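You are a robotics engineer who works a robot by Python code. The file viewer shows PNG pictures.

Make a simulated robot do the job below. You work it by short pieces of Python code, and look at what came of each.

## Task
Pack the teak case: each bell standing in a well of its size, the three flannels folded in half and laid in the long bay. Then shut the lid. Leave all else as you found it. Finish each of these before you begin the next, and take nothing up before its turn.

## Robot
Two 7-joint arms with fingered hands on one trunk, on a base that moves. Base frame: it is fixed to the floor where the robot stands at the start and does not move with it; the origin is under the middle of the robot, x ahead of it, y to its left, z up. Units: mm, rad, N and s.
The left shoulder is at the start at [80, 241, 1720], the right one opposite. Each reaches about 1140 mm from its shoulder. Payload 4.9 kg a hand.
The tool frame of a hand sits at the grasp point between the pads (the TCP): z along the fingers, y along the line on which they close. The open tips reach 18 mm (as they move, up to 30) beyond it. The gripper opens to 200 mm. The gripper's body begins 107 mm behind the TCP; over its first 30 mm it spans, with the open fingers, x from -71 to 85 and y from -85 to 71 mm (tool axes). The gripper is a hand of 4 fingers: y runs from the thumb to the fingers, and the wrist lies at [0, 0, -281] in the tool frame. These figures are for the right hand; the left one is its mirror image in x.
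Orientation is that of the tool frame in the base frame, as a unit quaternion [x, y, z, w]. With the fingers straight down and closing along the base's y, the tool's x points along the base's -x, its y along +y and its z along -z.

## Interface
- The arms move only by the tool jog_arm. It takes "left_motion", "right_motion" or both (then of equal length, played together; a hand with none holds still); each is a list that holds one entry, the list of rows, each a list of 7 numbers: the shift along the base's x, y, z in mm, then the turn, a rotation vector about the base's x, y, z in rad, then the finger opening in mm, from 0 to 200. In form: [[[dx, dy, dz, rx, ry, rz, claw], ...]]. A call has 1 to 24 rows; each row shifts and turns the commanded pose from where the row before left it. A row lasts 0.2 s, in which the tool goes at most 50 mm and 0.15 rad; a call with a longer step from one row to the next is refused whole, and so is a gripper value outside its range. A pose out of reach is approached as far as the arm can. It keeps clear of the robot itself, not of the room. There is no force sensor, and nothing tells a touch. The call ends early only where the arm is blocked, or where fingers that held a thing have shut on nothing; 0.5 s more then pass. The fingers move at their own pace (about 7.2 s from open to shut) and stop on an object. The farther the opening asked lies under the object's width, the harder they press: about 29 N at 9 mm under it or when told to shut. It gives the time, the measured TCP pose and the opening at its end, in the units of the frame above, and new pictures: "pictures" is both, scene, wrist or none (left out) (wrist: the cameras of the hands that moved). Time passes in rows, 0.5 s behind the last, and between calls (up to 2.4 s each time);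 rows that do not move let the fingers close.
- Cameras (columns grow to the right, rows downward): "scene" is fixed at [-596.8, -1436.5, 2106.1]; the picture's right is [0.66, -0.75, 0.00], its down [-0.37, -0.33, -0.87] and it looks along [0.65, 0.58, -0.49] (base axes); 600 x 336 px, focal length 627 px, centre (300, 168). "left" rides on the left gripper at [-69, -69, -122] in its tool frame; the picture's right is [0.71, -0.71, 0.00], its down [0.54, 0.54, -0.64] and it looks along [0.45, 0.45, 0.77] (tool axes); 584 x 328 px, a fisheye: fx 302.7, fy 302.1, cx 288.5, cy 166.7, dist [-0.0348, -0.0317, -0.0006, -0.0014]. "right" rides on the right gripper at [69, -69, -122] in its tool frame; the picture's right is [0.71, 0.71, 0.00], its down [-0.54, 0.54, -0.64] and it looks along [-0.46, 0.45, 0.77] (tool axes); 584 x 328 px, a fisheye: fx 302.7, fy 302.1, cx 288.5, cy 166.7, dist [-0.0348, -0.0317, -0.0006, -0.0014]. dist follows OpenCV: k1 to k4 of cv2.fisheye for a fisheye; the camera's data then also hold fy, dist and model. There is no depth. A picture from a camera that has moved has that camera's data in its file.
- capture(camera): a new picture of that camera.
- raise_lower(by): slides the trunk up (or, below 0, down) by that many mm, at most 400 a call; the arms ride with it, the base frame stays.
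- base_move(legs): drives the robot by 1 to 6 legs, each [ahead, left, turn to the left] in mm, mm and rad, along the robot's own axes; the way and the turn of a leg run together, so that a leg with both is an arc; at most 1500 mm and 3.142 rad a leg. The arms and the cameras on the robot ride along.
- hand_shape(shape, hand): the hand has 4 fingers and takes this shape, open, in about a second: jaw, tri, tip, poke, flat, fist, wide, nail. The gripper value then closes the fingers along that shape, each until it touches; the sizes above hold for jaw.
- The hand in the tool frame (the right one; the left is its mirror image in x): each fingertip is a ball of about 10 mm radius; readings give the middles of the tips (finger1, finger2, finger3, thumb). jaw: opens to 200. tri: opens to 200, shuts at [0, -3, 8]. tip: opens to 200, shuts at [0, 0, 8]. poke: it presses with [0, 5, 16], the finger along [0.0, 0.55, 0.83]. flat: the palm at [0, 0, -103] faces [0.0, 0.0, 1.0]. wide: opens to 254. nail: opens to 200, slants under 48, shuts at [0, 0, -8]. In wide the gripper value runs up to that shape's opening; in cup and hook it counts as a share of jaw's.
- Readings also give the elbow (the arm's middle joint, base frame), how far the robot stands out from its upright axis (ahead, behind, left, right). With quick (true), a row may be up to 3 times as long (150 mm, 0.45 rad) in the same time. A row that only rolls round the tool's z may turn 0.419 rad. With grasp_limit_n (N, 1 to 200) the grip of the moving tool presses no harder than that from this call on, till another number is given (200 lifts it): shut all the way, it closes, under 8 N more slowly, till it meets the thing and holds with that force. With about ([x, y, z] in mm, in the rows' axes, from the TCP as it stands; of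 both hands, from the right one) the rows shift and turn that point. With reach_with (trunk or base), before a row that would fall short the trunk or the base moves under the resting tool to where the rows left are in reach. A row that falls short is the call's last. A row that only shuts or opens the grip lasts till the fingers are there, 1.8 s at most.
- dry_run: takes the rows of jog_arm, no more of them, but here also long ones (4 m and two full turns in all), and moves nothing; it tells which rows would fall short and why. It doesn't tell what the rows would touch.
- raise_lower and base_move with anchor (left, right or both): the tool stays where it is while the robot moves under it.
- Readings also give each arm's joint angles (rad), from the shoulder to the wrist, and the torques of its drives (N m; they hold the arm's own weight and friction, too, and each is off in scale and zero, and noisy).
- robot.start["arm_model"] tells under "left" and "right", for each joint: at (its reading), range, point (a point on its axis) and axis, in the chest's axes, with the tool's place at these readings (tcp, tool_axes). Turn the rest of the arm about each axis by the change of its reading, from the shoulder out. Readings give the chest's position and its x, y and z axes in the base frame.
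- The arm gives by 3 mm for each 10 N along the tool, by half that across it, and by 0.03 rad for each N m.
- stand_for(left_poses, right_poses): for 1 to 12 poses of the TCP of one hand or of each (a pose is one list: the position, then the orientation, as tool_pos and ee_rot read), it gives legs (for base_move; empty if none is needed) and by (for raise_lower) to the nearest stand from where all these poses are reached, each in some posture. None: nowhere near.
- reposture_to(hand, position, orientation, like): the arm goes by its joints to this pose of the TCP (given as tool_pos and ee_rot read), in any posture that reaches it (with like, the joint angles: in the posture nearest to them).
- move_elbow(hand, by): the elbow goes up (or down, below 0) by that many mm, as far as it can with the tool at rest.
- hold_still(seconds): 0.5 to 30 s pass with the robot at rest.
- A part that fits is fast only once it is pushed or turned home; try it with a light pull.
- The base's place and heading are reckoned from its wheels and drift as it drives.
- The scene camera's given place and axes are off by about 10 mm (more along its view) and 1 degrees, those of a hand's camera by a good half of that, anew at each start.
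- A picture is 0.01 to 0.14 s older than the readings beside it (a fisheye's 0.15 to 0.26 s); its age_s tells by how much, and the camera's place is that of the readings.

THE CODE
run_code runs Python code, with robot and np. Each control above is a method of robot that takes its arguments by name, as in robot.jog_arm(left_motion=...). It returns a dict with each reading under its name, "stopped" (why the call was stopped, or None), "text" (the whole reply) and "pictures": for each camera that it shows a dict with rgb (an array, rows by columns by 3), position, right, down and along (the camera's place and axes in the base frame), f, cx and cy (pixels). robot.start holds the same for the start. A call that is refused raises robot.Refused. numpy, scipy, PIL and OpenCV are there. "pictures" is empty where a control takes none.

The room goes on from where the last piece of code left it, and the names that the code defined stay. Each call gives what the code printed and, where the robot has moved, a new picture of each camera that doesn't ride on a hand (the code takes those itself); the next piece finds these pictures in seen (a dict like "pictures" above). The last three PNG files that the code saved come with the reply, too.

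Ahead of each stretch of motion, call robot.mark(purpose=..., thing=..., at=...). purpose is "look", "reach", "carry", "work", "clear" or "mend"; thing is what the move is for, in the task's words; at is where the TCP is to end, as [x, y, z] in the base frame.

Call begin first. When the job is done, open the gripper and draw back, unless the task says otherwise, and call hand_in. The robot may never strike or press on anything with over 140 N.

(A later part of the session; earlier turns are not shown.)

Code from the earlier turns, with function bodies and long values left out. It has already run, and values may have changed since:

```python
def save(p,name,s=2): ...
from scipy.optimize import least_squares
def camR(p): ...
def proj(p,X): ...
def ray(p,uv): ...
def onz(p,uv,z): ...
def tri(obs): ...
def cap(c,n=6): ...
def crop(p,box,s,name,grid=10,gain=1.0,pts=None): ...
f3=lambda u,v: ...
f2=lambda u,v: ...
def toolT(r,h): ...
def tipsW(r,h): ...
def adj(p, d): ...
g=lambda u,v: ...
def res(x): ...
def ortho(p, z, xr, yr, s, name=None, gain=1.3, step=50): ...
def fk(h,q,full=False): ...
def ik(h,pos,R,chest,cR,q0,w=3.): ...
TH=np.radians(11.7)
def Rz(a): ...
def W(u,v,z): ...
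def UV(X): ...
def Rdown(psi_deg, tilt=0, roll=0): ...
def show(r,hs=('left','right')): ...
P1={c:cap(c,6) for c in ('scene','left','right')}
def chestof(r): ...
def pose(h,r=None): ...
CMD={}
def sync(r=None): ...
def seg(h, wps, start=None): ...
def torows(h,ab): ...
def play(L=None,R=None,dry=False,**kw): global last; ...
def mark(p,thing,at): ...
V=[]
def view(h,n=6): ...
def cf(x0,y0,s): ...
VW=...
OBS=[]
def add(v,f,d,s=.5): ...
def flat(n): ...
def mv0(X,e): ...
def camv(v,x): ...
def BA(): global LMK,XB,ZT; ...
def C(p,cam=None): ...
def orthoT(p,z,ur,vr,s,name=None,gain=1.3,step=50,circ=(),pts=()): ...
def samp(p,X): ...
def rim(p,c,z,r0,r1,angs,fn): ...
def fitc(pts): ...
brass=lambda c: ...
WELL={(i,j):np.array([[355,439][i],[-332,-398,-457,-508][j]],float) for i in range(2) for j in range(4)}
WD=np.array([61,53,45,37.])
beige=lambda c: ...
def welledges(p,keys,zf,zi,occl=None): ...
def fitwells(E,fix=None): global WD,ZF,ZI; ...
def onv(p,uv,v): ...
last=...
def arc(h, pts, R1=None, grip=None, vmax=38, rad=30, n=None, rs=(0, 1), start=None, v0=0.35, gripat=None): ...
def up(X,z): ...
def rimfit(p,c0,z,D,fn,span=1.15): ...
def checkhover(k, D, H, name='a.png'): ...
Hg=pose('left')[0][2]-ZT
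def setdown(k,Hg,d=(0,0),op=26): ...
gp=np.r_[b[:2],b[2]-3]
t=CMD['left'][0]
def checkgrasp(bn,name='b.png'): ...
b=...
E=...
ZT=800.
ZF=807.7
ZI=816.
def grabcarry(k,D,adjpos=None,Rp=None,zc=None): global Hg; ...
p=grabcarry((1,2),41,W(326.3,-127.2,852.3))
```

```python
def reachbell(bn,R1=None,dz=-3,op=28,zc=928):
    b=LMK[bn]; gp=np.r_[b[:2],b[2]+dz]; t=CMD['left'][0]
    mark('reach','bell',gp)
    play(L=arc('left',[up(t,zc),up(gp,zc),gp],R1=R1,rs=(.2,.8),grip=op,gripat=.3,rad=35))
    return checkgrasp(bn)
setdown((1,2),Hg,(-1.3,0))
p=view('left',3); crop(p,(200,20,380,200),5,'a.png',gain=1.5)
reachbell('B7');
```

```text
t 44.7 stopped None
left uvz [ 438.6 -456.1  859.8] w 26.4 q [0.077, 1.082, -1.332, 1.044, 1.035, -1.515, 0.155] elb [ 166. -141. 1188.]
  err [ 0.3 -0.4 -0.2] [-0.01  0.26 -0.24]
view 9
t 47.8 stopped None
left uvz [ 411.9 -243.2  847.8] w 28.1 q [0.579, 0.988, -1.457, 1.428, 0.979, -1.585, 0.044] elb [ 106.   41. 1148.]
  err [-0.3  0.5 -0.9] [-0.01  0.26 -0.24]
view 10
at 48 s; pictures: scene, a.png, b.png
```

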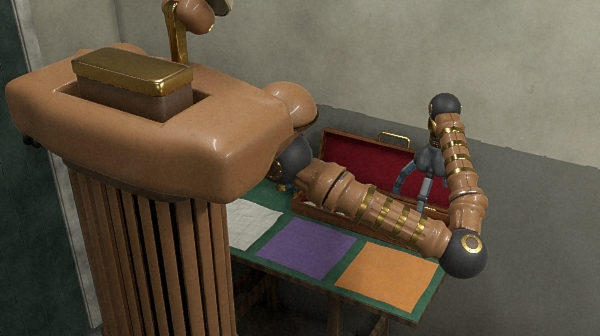

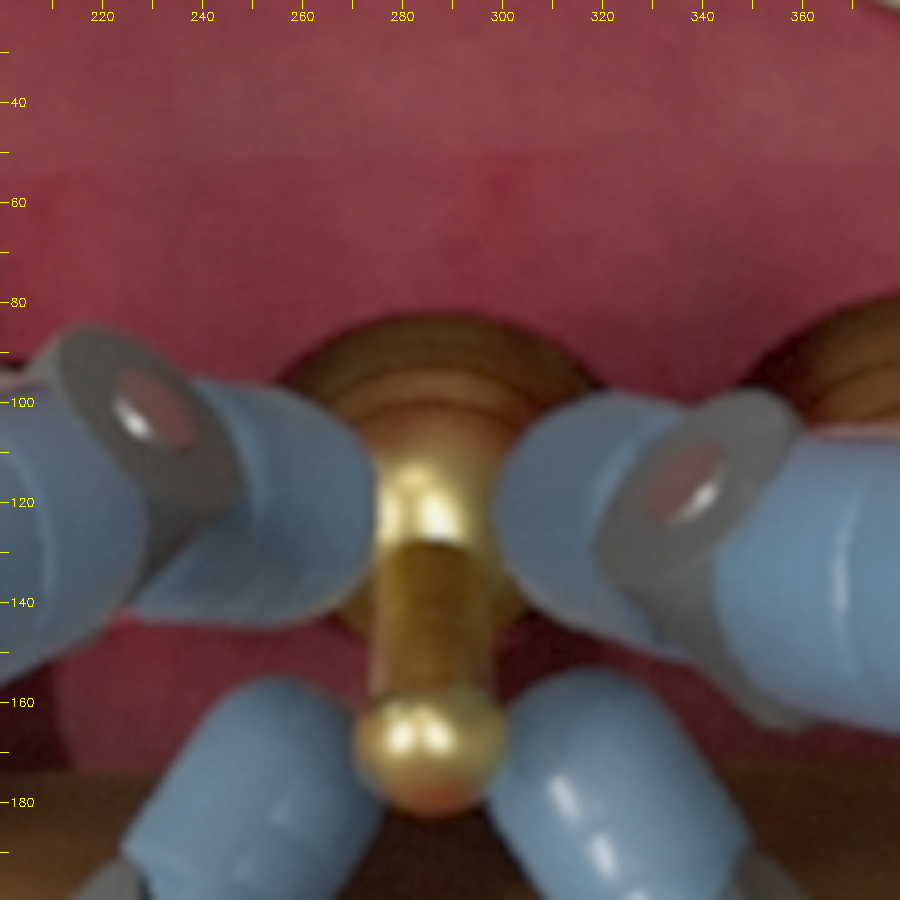

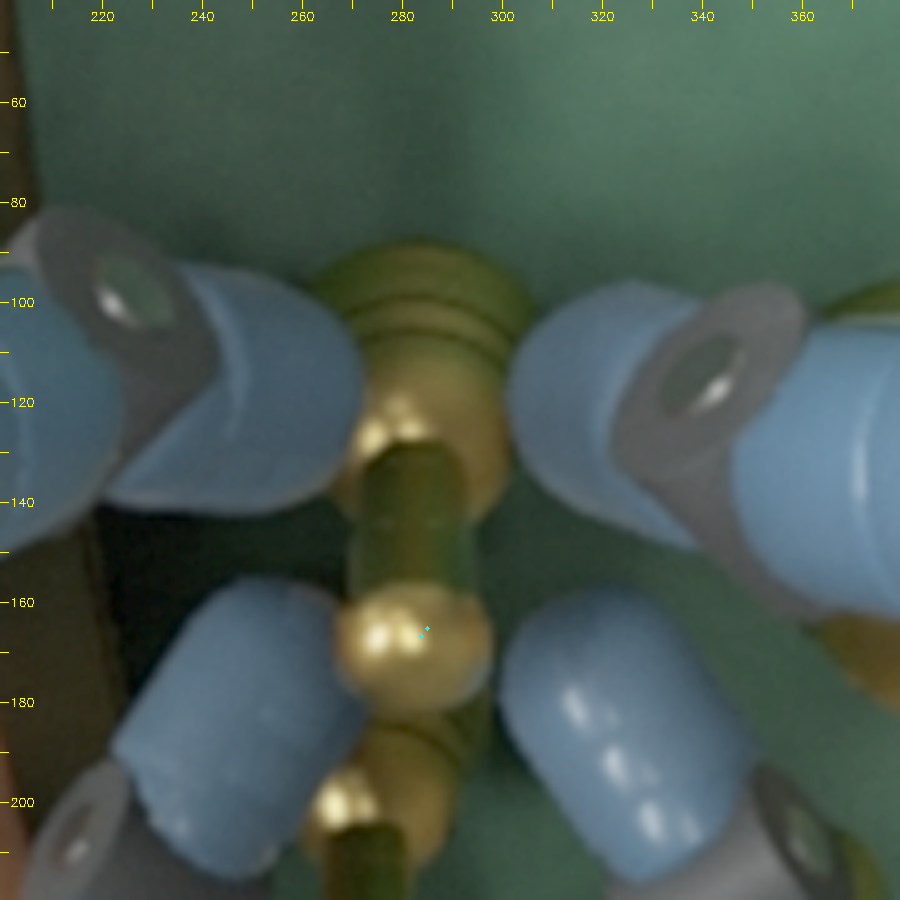

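```python
def nudge(du,dv,dz=0,h='left'): return CMD[h][0]+Rz(TH)@np.array([du,dv,dz])
p=grabcarry((1,3),32.5,nudge(0,-1.6))
```

```text
t 49.3 stopped None
left uvz [ 412.2 -245.5  848.3] w 6.9 q [0.574, 0.988, -1.456, 1.426, 0.979, -1.587, 0.045] elb [ 106.   40. 1148.]
  err [ 0.  -0.1 -0.4] [-0.01  0.26 -0.24]
tips [[-12.7, 1.1, 9.3], [0.2, 14.5, 9.1], [14.8, 0.0, 8.0], [0.2, -12.4, 8.5]]
t 52.9 stopped None
left uvz [ 440.6 -506.5  873.2] w 7.3 q [-0.049, 1.119, -1.29, 0.923, 1.049, -1.506, 0.157] elb [ 168. -191. 1205.]
  err [ 0.5 -0.3 -1.1] [-0.01  0.26 -0.24]
view 11
at 53 s; pictures: scene, a.png
```

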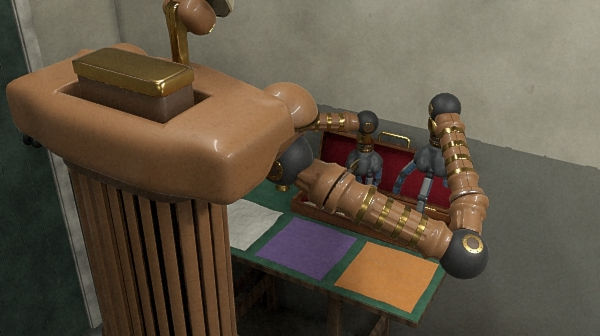

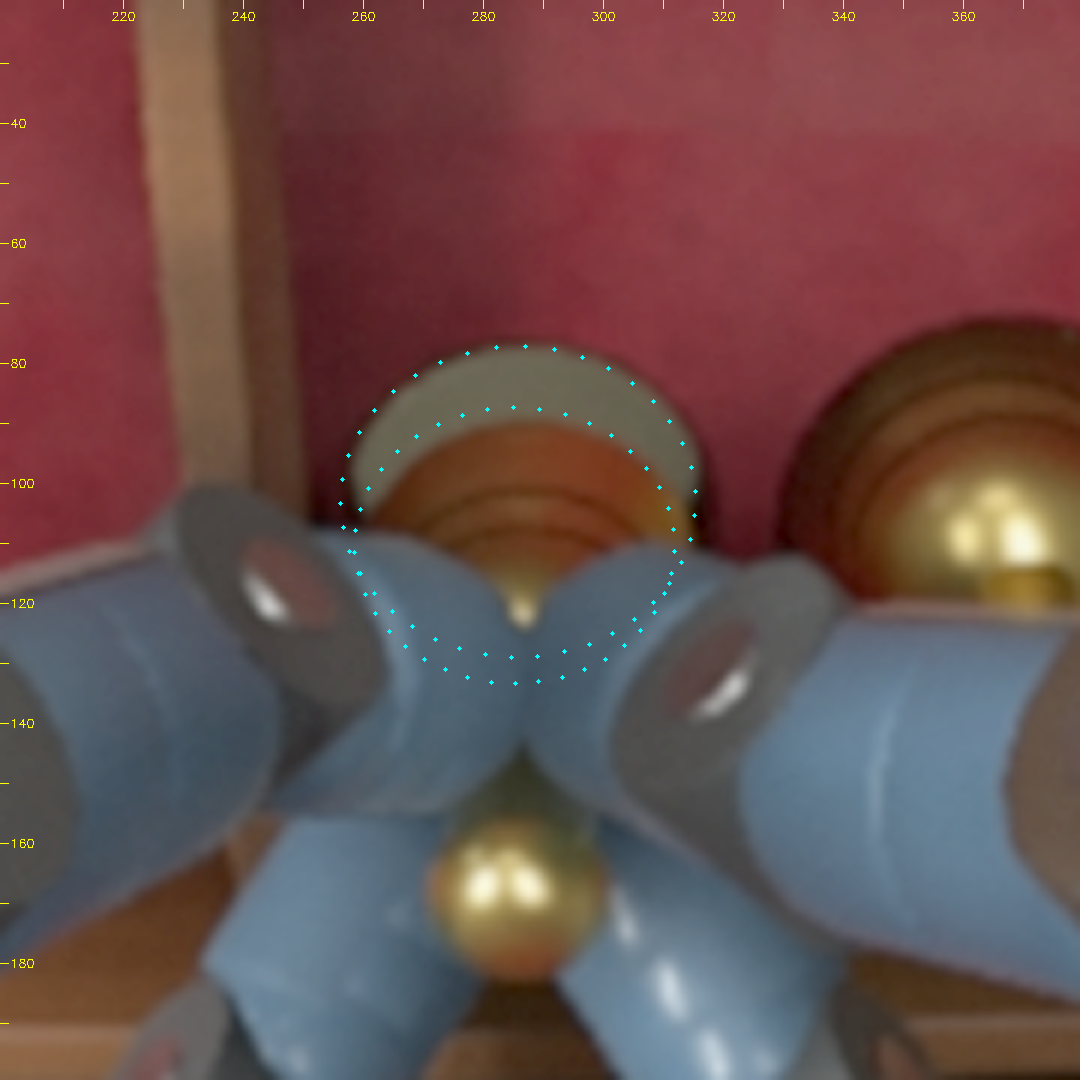

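```python
def reachbell(bn,R1=None,dz=-3,op=28,zc=930,off=(0,-1.4)):
    b=LMK[bn]; gp=np.r_[b[:2],b[2]+dz]+Rz(TH)@np.r_[off,0]; t=CMD['left'][0]
    mark('reach','bell',gp)
    play(L=arc('left',[up(t,zc),up(gp,zc),gp],R1=R1,rs=(.2,.8),grip=op,gripat=.3,rad=35))
    return checkgrasp(bn)
setdown((1,3),Hg,(-1.4,-.2),op=23)
p=view('left',3); crop(p,(200,20,380,200),5,'a.png',gain=1.5)
reachbell('B3');
```

```text
t 55.1 stopped None
left uvz [ 438.7 -505.5  856.7] w 25.7 q [-0.056, 1.101, -1.29, 0.902, 1.037, -1.482, 0.147] elb [ 164. -193. 1198.]
  err [-0.2  0.8  0.4] [-0.01  0.26 -0.24]
view 12
t 59.1 stopped None
left uvz [ 426.2 -178.3  859.3] w 28.7 q [0.668, 0.998, -1.436, 1.424, 0.986, -1.602, -0.059] elb [  92.   73. 1153.]
  err [-0.3  0.2 -0.1] [-0.01  0.26 -0.24]
view 13
at 59 s; pictures: scene, a.png, b.png
```

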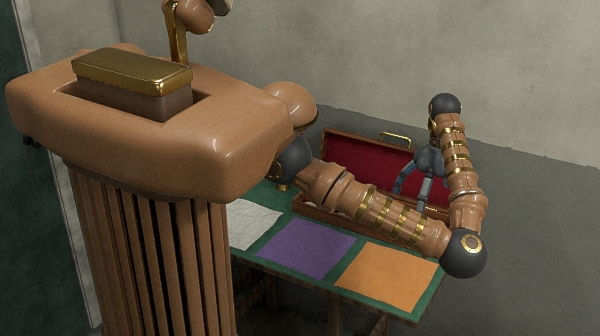

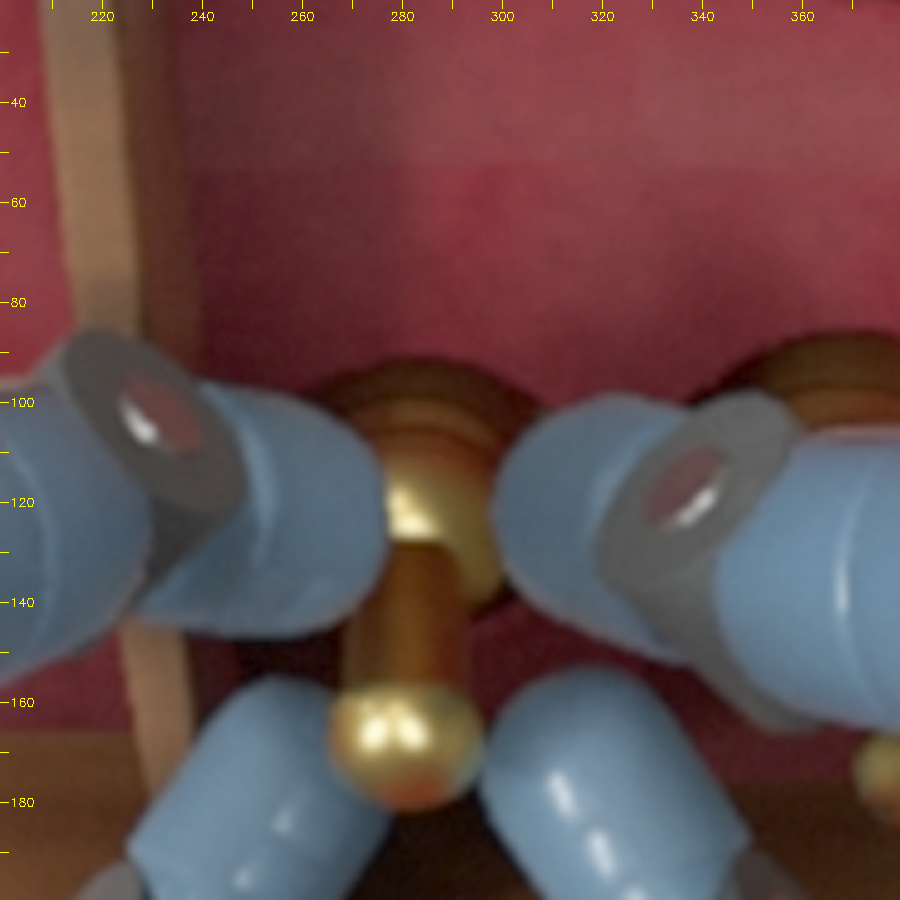

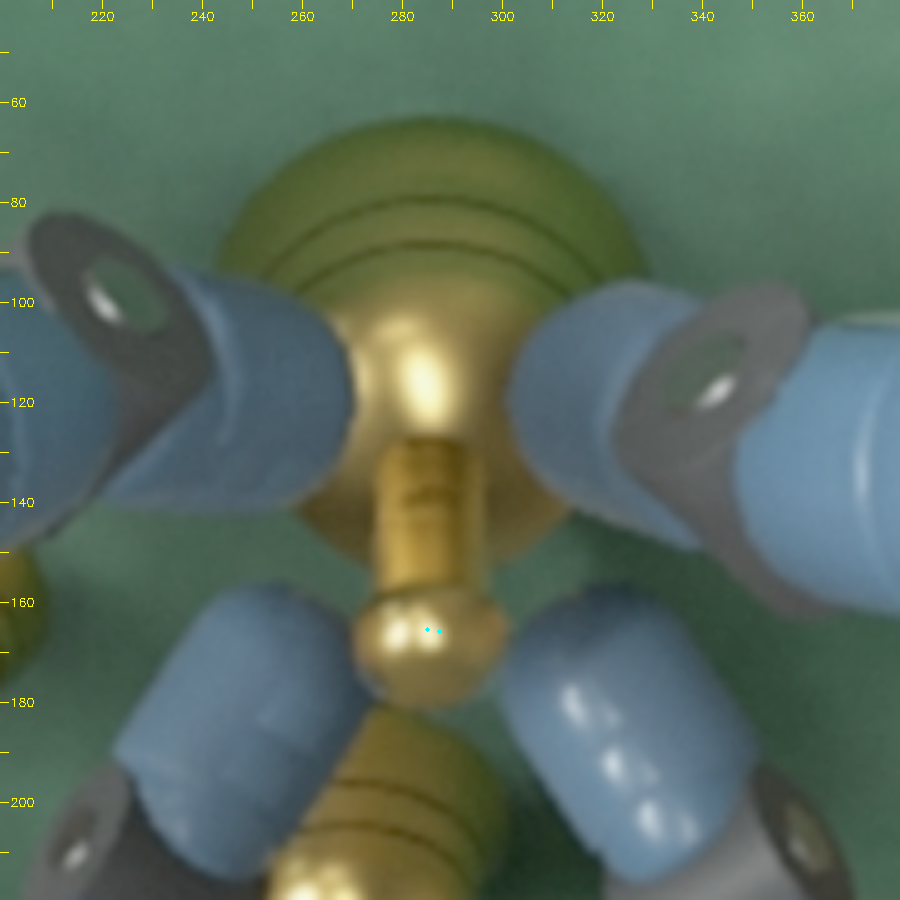

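```python
p=grabcarry((1,0),57)
```

```text
t 60.6 stopped None
left uvz [ 426.3 -178.4  859.4] w 8.6 q [0.67, 0.998, -1.438, 1.424, 0.986, -1.602, -0.059] elb [  92.   73. 1153.]
  err [-0.2  0.1  0. ] [-0.01  0.26 -0.24]
tips [[-13.3, 0.7, 7.5], [-0.7, 13.6, 7.2], [14.6, -1.6, 8.0], [0.1, -14.1, 8.2]]
t 63.3 stopped None
left uvz [ 438.6 -331.6  885.2] w 9.2 q [0.365, 1.059, -1.375, 1.297, 1.03, -1.602, 0.106] elb [ 149.  -29. 1178.]
  err [ 0.2 -0.6 -0.2] [-0.06  0.36 -0.24]
view 14
at 63 s; pictures: scene, a.png
```

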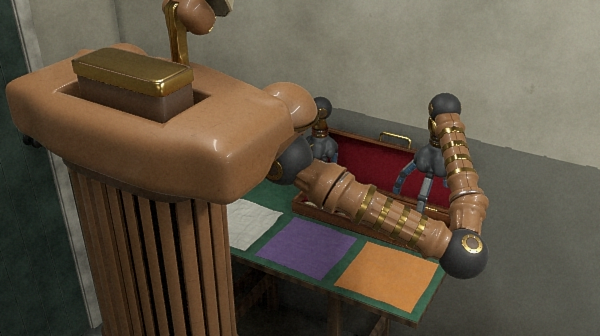

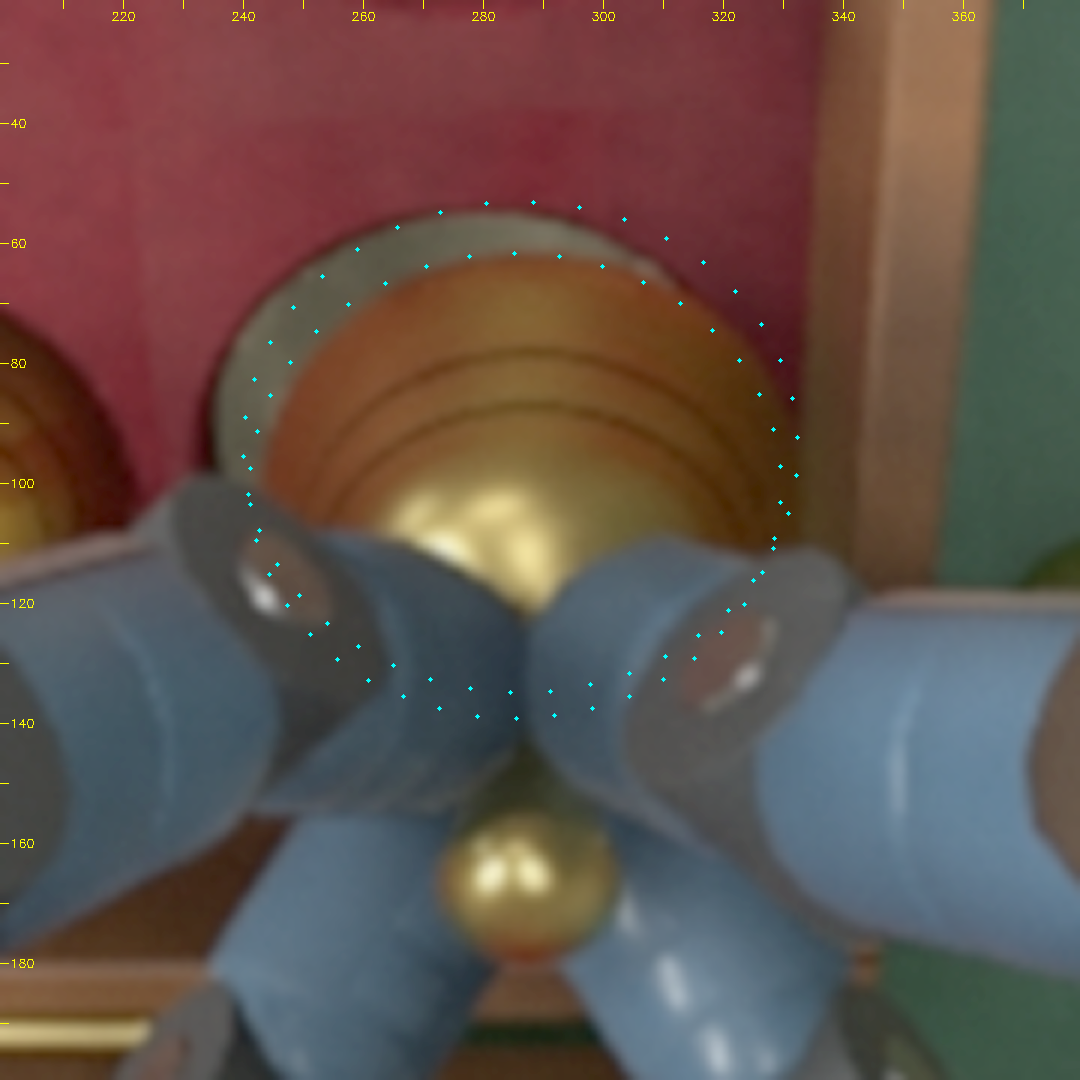

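```python
def refit(p,keys,apply=True,rot=True):
    for it in range(2):
        E=welledges(p,keys,ZF,ZI)
        rays=np.array([ray(p,uv) for _,k,uv in E]); c=p['position']; cen0=np.array([WELL[k] for _,k,uv in E]); rad=np.array([WD[k[1]]/2 for _,k,uv in E])
        Q=[UV(c+rays*((z-c[2])/rays[:,2])[:,None])[:,:2] for z in (ZF,ZI)]
        def tf(x,P_): return (P_-[396,-400])@Rz(x[2])[:2,:2].T+[396+x[0],-400+x[1]]
        def res(x): return np.r_[np.maximum(*[np.linalg.norm(q-tf(x,cen0),axis=1)-rad for q in Q])/.4,x[2]/(.004 if rot else 1e-5)]
        s=least_squares(res,np.zeros(3),loss='soft_l1',x_scale=[1,1,.01]); print('case shift',s.x,len(E),np.median(np.abs(s.fun))*.4,{k:sum(e[1]==k for e in E) for k in keys})
        if not apply: break
        for k in WELL: WELL[k]=tf(s.x,WELL[k])
WELL0={k:v.copy() for k,v in WELL.items()}
for i in (8,11,12): refit(C(V[i]),list(WELL),apply=False,rot=False)
refit(C(V[14]),[(1,0),(0,0),(0,1),(0,2),(0,3)])
print(WELL)
p=C(V[14]); a=np.linspace(0,2*np.pi,30,endpoint=False); ci=np.c_[np.cos(a),np.sin(a),0*a]
crop(p,(0,0,584,328),3,'b.png',gain=1.4,pts=np.concatenate([proj(p,W(*WELL[k],ZF if k[0]==0 else ZI)+ci*WD[k[1]]/2) for k in WELL]))
```

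```text
case shift [0.577 1.149 0.   ] 90 0.30805947792965327 {(0, 0): 17, (0, 1): 9, (0, 2): 0, (0, 3): 0, (1, 0): 28, (1, 1): 0, (1, 2): 14, (1, 3): 22}
case shift [0.046 0.59  0.   ] 93 0.38826329032620777 {(0, 0): 22, (0, 1): 15, (0, 2): 5, (0, 3): 0, (1, 0): 33, (1, 1): 0, (1, 2): 0, (1, 3): 18}
case shift [-0.049 -1.613  0.   ] 81 0.7109726134069749 {(0, 0): 23, (0, 1): 17, (0, 2): 9, (0, 3): 0, (1, 0): 30, (1, 1): 0, (1, 2): 2, (1, 3): 0}
case shift [ 0.752 -4.462 -0.002] 76 0.2781631743390669 {(1, 0): 9, (0, 0): 8, (0, 1): 10, (0, 2): 17, (0, 3): 32}
case shift [-0.006 -0.061 -0.001] 78 0.24001138453791526 {(1, 0): 10, (0, 0): 9, (0, 1): 11, (0, 2): 18, (0, 3): 30}
{(0, 0): array([ 353.834, -336.009]), (0, 1): array([ 354.028, -402.528]), (0, 2): array([ 354.5  , -460.941]), (0, 3): array([ 355.049, -511.012]), (1, 0): array([ 439.373, -335.646]), (1, 1): array([ 439.354, -402.29 ]), (1, 2): array([ 440.304, -460.281]), (1, 3): array([ 440.633, -510.714])}
at 63 s; pictures: b.png
```

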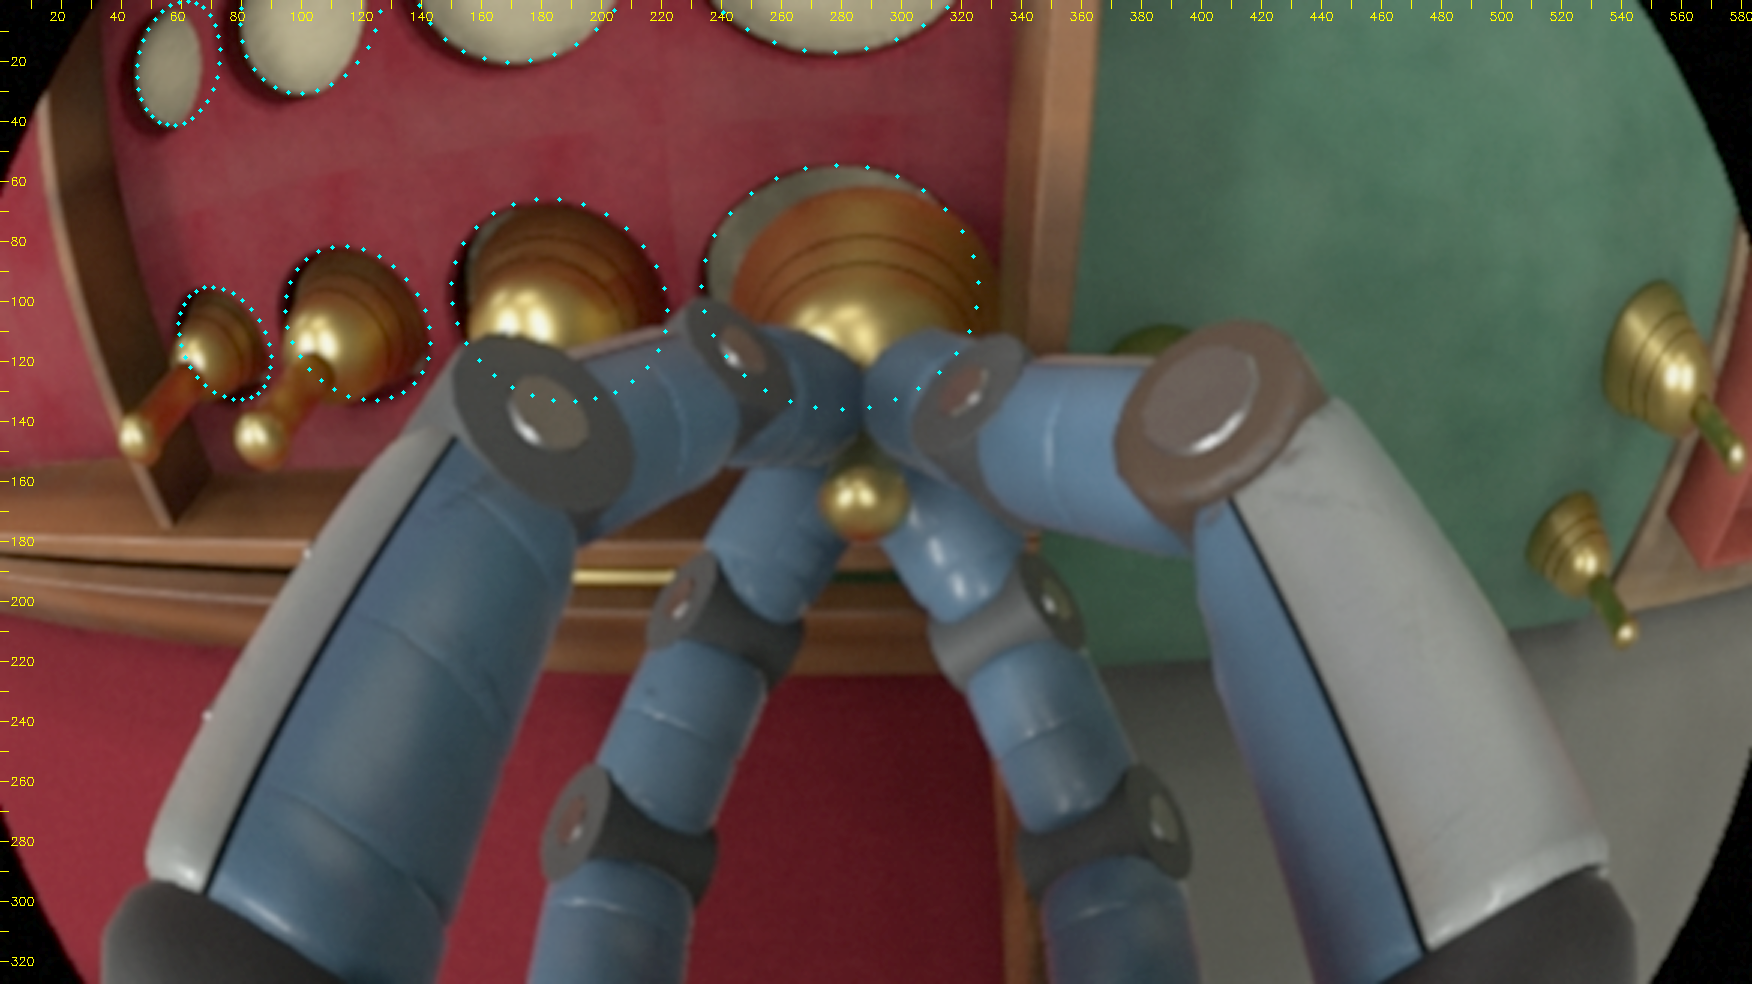

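```python
def setdown(k,Hg,d=(0,0),op=26):
    w=W(*(WELL[k]+d),ZF+Hg+0.3); t=CMD['left'][0]
    play(L=seg('left',[(up(w,t[2]-3),None,None,1),(w,None,None,3,'io'),(None,None,None,1),(None,None,op,1)]))
setdown((1,0),Hg,(0,-1.2))
p=view('left',3); crop(p,(200,20,380,200),5,'a.png',gain=1.5)
reachbell('B4',off=(0,-1.6));
```

```text
t 65.5 stopped None
left uvz [ 439.4 -336.7  867.2] w 24.4 q [0.347, 1.044, -1.379, 1.262, 1.014, -1.574, 0.096] elb [ 148.  -37. 1171.]
  err [ 0.   0.1 -0.2] [-0.01  0.26 -0.24]
view 15
t 69.0 stopped None
left uvz [441.7 -48.4 859.7] w 26.4 q [0.826, 1.028, -1.435, 1.36, 1.014, -1.576, -0.272] elb [  63.  127. 1163.]
  err [-0.5  0.3 -0.4] [-0.01  0.26 -0.24]
view 16
at 69 s; pictures: scene, a.png, b.png
```

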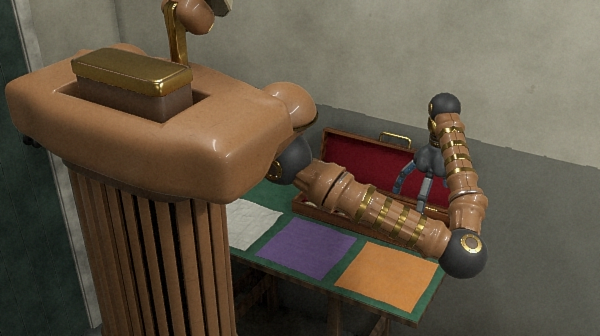

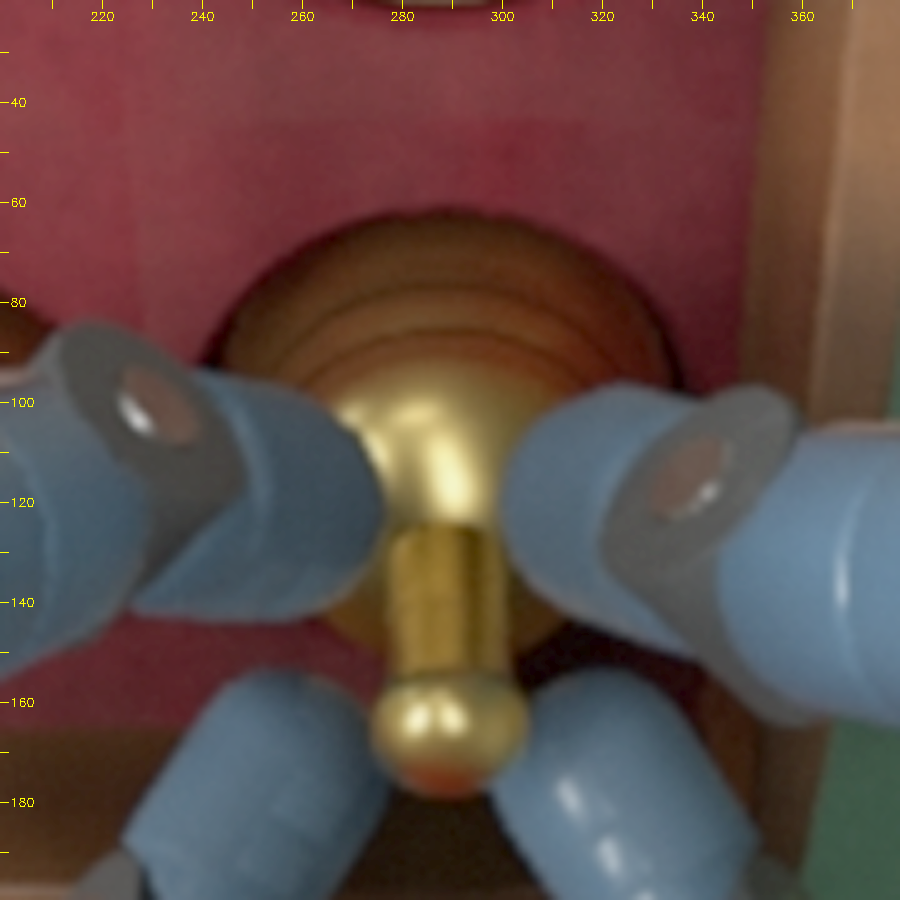

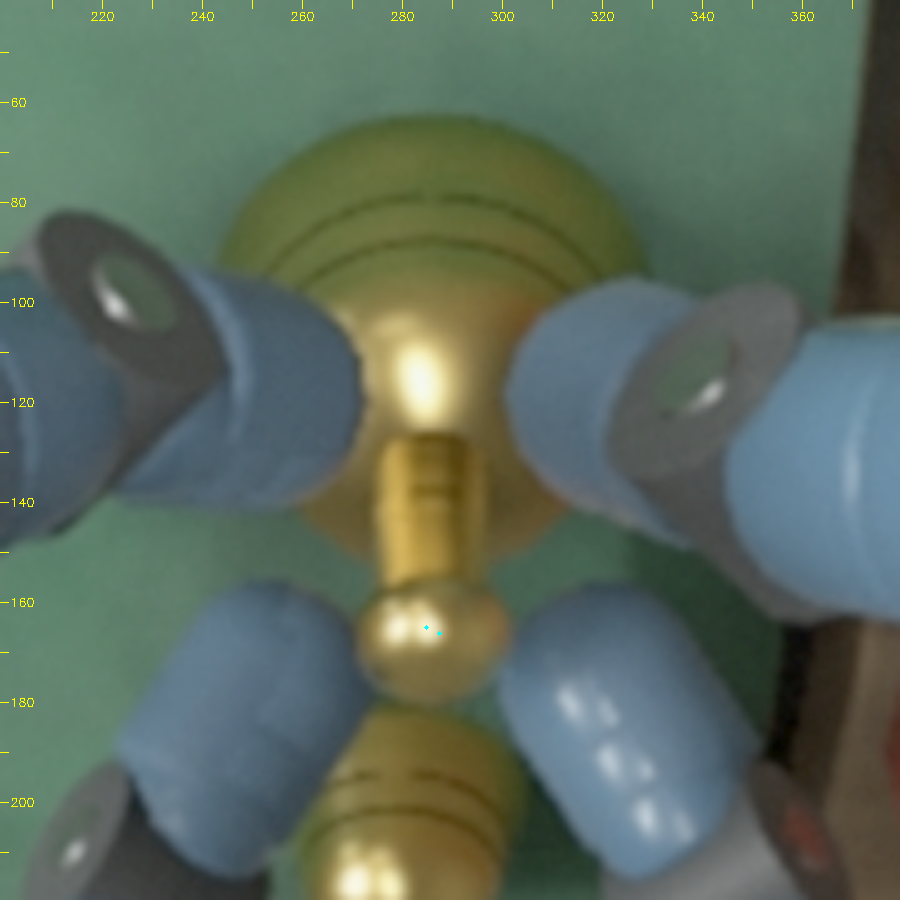

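```python
p=grabcarry((0,0),57); crop(p,(0,0,584,328),3,'b.png',gain=1.4)
```

```text
t 70.3 stopped None
left uvz [442.2 -48.1 859.6] w 4.6 q [0.826, 1.028, -1.435, 1.358, 1.014, -1.576, -0.272] elb [  63.  127. 1163.]
  err [-0.   0.7 -0.5] [-0.01  0.26 -0.24]
tips [[-14.7, -0.2, 9.1], [-0.9, 14.4, 8.9], [13.7, -0.1, 8.7], [-0.1, -11.8, 9.0]]
t 74.0 stopped None
left uvz [ 354.6 -336.1  885.5] w 5.3 q [0.489, 0.974, -1.443, 1.593, 0.974, -1.684, 0.264] elb [ 117.    8. 1143.]
  err [ 0.8  0.1 -0.1] [-0.21  0.15 -0.24]
view 17
at 74 s; pictures: scene, a.png, b.png
```

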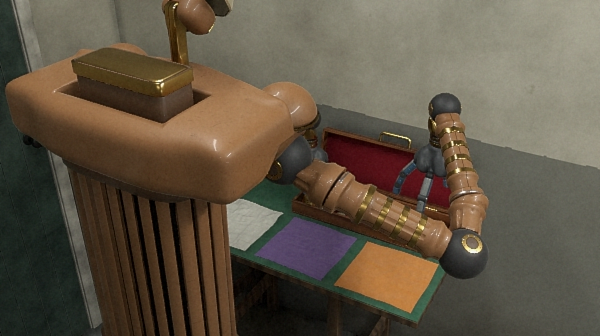

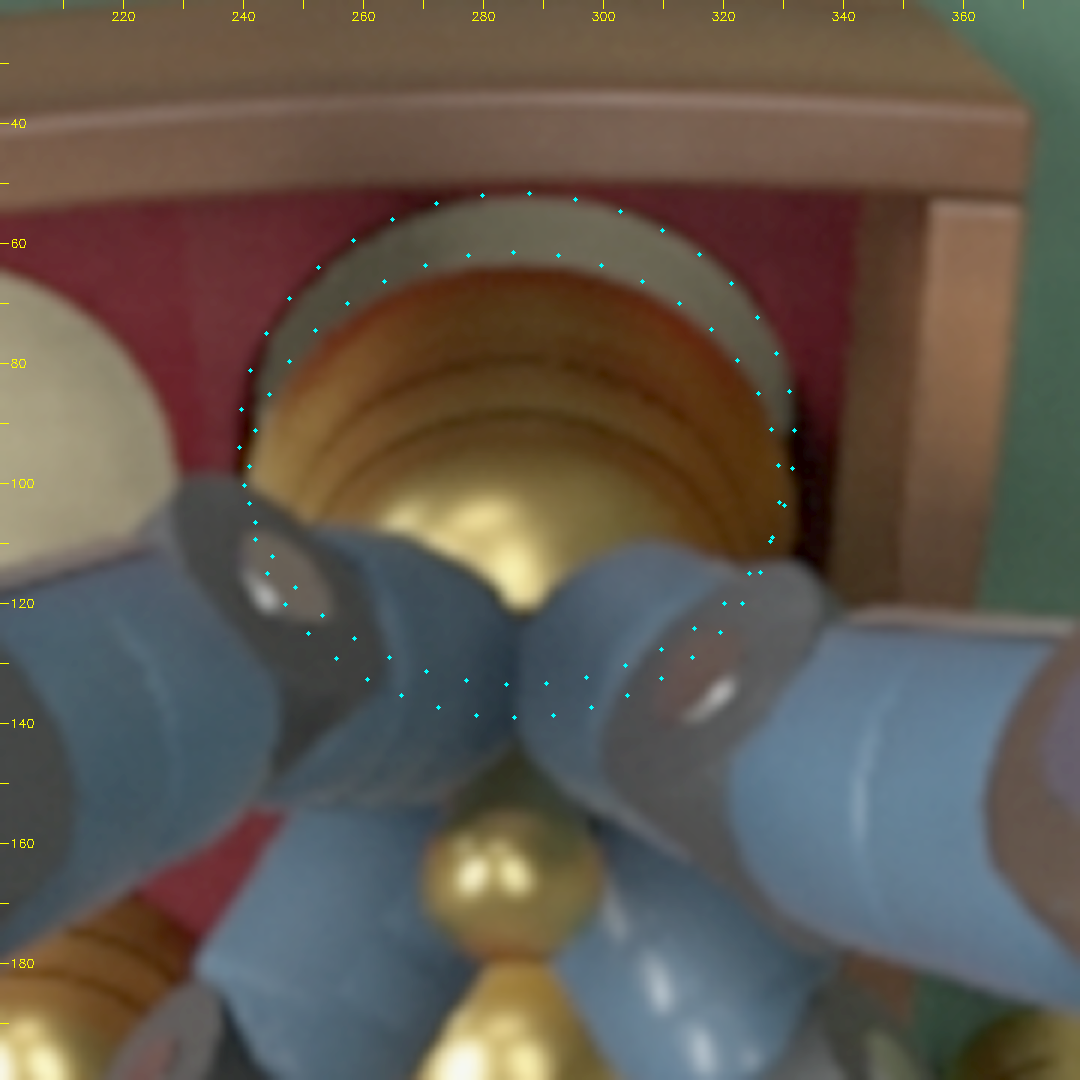

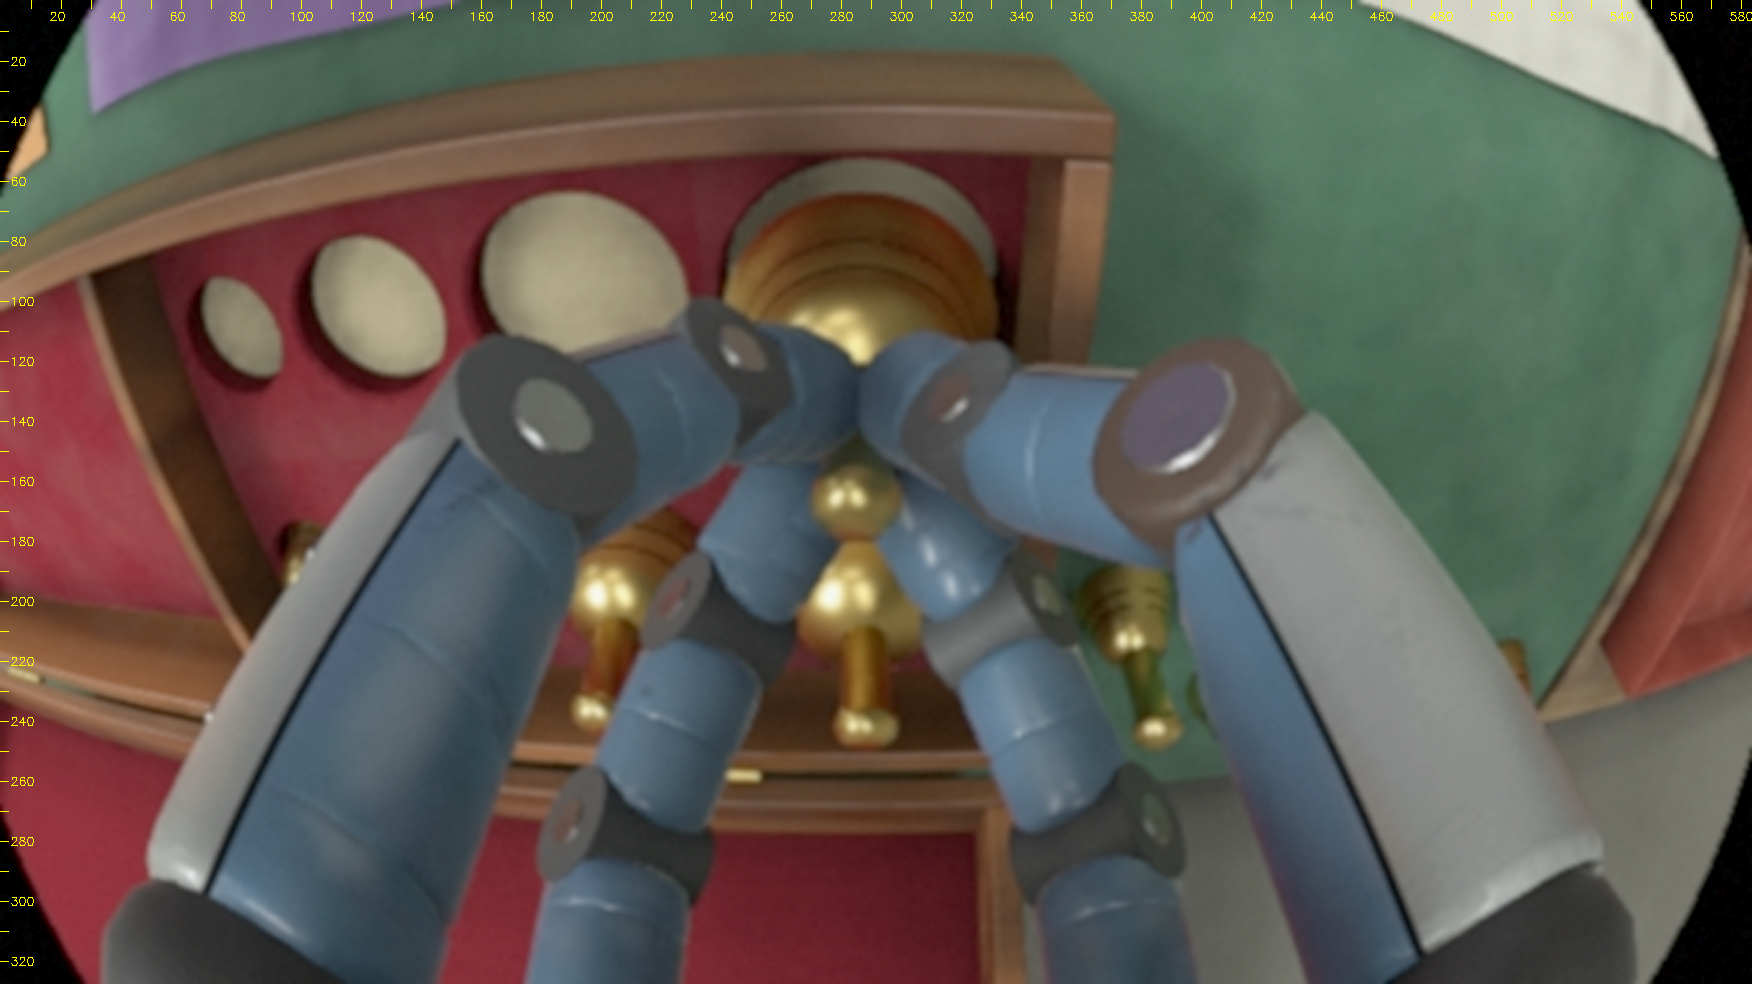

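```python
setdown((0,0),Hg,(-1.5,0))
p=view('left',3); crop(p,(200,20,380,200),5,'a.png',gain=1.5)
Rc1=camv('R1',XB); Sc=camv('S',XB)
for uv in [f2(290,28),f2(360,70),f2(432,114)]: print('wall R1',UV(onz(Rc1,uv,0)).round())
for uv in [f3(840,917),f3(905,940),f3(500,775)]: print('wall S',UV(onz(Sc,uv,0)).round())
crop(P1['right'],(110,0,270,200),5,'b.png',gain=1.6,pts=proj(Rc1,[W(u,v,0) for u in (590,620,650) for v in range(-1300,-800,50)]))
# finger joints from view 2 (opening 36): hub centres on the fingers' side faces
p=C(V[2]); t,R=pose('left',V[2]['r']); c=R.T@(p['position']-t)
def onplane(uv,ax,val):
    d=R.T@ray(p,uv); return c+d*(val-c[ax])/d[ax]
print('f1 PIP',onplane(f3(440,334),1,-11),'DIP',onplane(f3(657,275),1,-10))
print('f2 PIP',onplane(f3(537,845),0,-11),'DIP',onplane(f3(630,632),0,-10))
print('th PIP',onplane(f3(1302,330),0,-12),'DIP',onplane(f3(1045,325),0,-11))
```

```text
t 76.3 stopped None
left uvz [ 352.2 -335.5  866.9] w 26.4 q [0.492, 0.953, -1.457, 1.576, 0.951, -1.662, 0.253] elb [ 111.    7. 1135.]
  err [-0.3  0.5 -0.7] [-0.21  0.15 -0.24]
view 18
wall R1 [  647. -1247.     0.]
wall R1 [  633. -1044.     0.]
wall R1 [ 615. -849.    0.]
wall S [582. -46.   0.]
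wall S [ 589. -162.    0.]
wall S [591. 662.   0.]
f1 PIP [-65.251 -11.    -44.347] DIP [-46.874 -10.     -5.597]
f2 PIP [-11.     62.323 -47.641] DIP [-10.     46.164  -9.328]
th PIP [-12.    -68.017 -48.534] DIP [-11.    -43.78  -17.263]
at 76 s; pictures: scene, a.png, b.png
```

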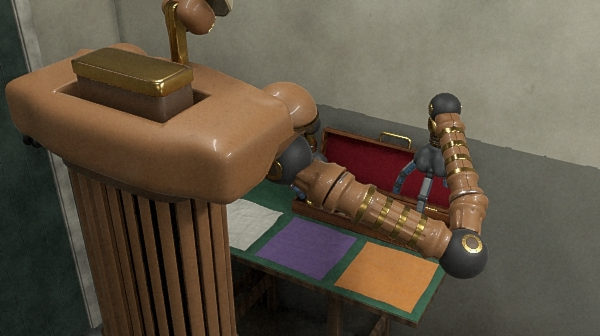

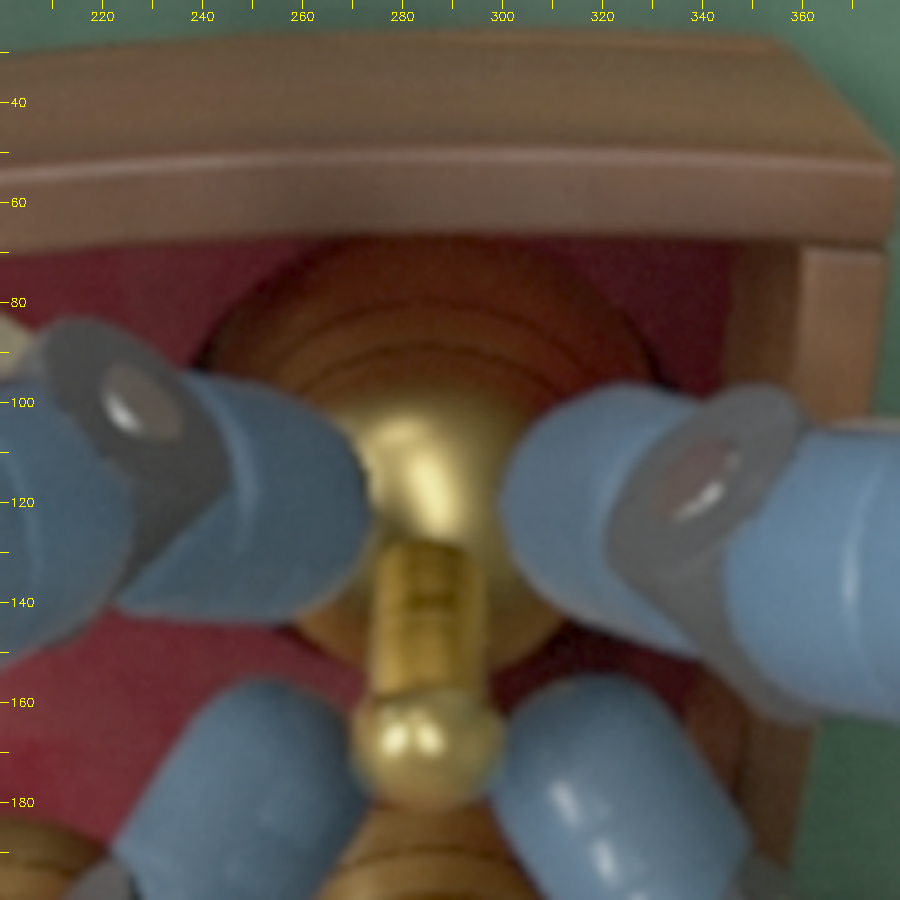

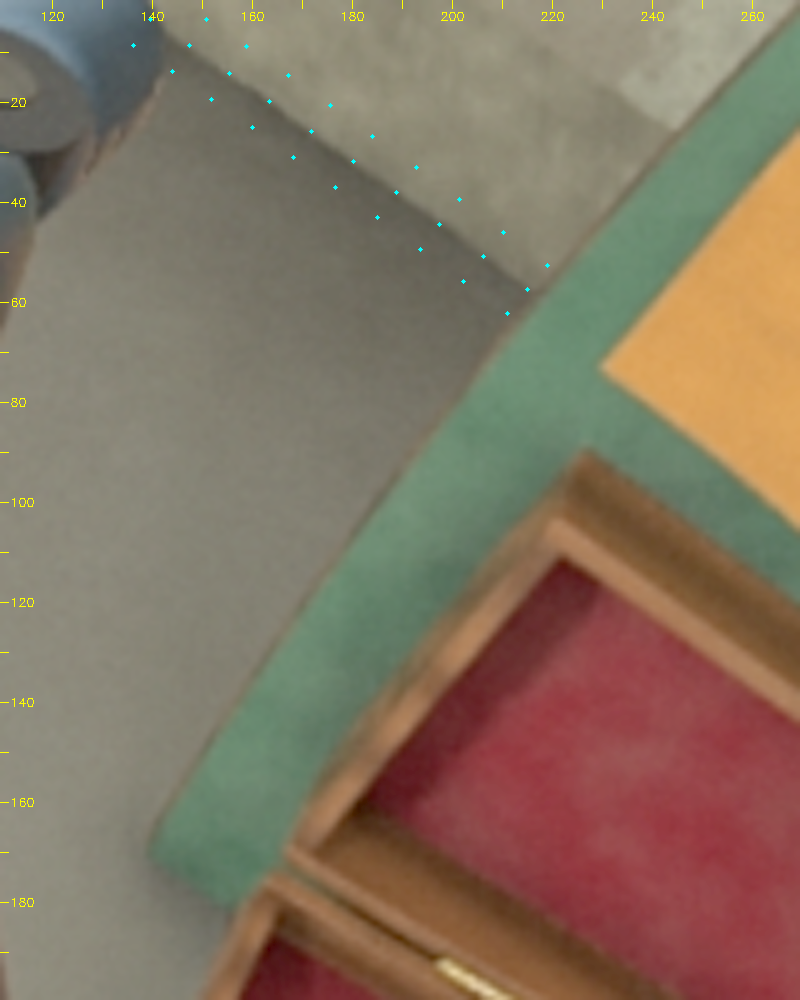

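```python
def reachbell(bn,R1=None,dz=-3,op=28,zc=930,off=(0,-1.4),via=None,tiltfix=None):
    b=LMK[bn]; gp=np.r_[b[:2],b[2]+dz]+Rz(TH)@np.r_[off,0]; t=CMD['left'][0]
    if R1 is not None: gp=gp+np.array([0,0,-8.])-8*R1[:,2]   # keep the tips' middle on the stem
    mark('reach','bell',gp)
    pts=[up(t,zc)]+([W(*via,zc)] if via else [])+[up(gp,zc),gp]
    play(L=arc('left',pts,R1=R1,rs=(.2,.8),grip=op,gripat=.3,rad=35))
    return checkgrasp(bn)
def grabcarry(k,D,adjpos=None,Rp=None,zc=None,via=None,d=(-1.2,0)):
    global Hg
    if adjpos is not None: play(L=seg('left',[(adjpos,None,None,1),(None,None,0,1)]),grasp_limit_n=10)
    else: play(L=seg('left',[(None,None,0,1)]),grasp_limit_n=10)
    print('tips',last['left_fingertips'])
    assert last['left_gripper_width']>3
    Hg=pose('left')[0][2]-ZT
    w=W(*(WELL[k]+d),ZI+10+Hg); t=CMD['left'][0]; zc=zc or ZT+Hg+88
    mark('carry','bell',W(*WELL[k],ZF+Hg))
    play(L=arc('left',[up(t,zc)]+([W(*via,zc)] if via else [])+[up(w,zc),w],R1=Rp,rs=(.2,.8)))
    return checkhover(k,D,Hg)
reachbell('B6',via=(440,-215),op=26);
```

```text
t 79.4 stopped None
left uvz [ 517.9 -191.2  855.9] w 26.1 q [0.435, 1.089, -1.339, 1.012, 1.047, -1.494, -0.225] elb [ 148.    1. 1191.]
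  err [ 0.6  0.1 -0.2] [-0.21  0.15 -0.24]
view 19
at 79 s; pictures: scene, b.png
```

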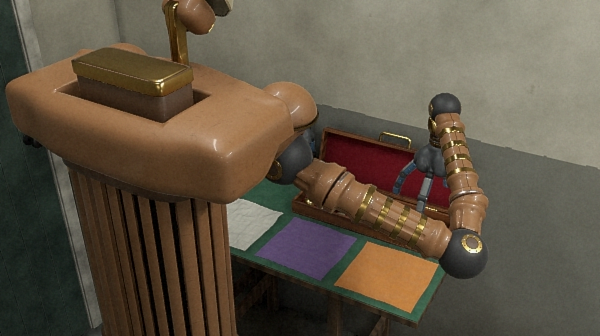

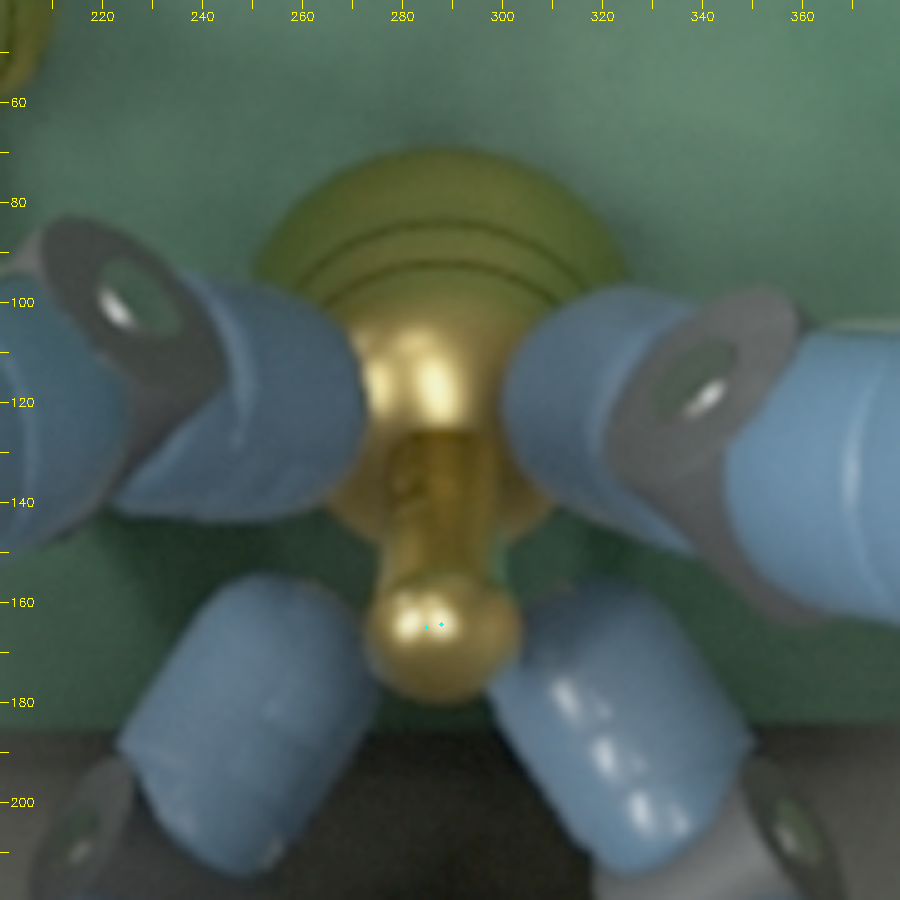

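```python
p=grabcarry((0,1),49,via=(430,-215))
```

```text
t 80.8 stopped None
left uvz [ 517.7 -191.2  855.8] w 7.6 q [0.435, 1.089, -1.339, 1.014, 1.047, -1.494, -0.223] elb [ 148.    1. 1191.]
  err [ 0.4  0.1 -0.3] [-0.21  0.15 -0.24]
tips [[-14.3, 0.0, 8.4], [-0.3, 12.8, 7.9], [13.0, 0.1, 9.3], [-0.9, -14.6, 7.6]]
t 84.5 stopped None
left uvz [ 353.3 -402.6  881.1] w 8.2 q [0.339, 0.988, -1.414, 1.503, 0.977, -1.66, 0.323] elb [ 136.  -44. 1149.]
  err [ 0.5  0.  -0.7] [-0.21  0.15 -0.24]
view 20
at 84 s; pictures: scene, a.png
```

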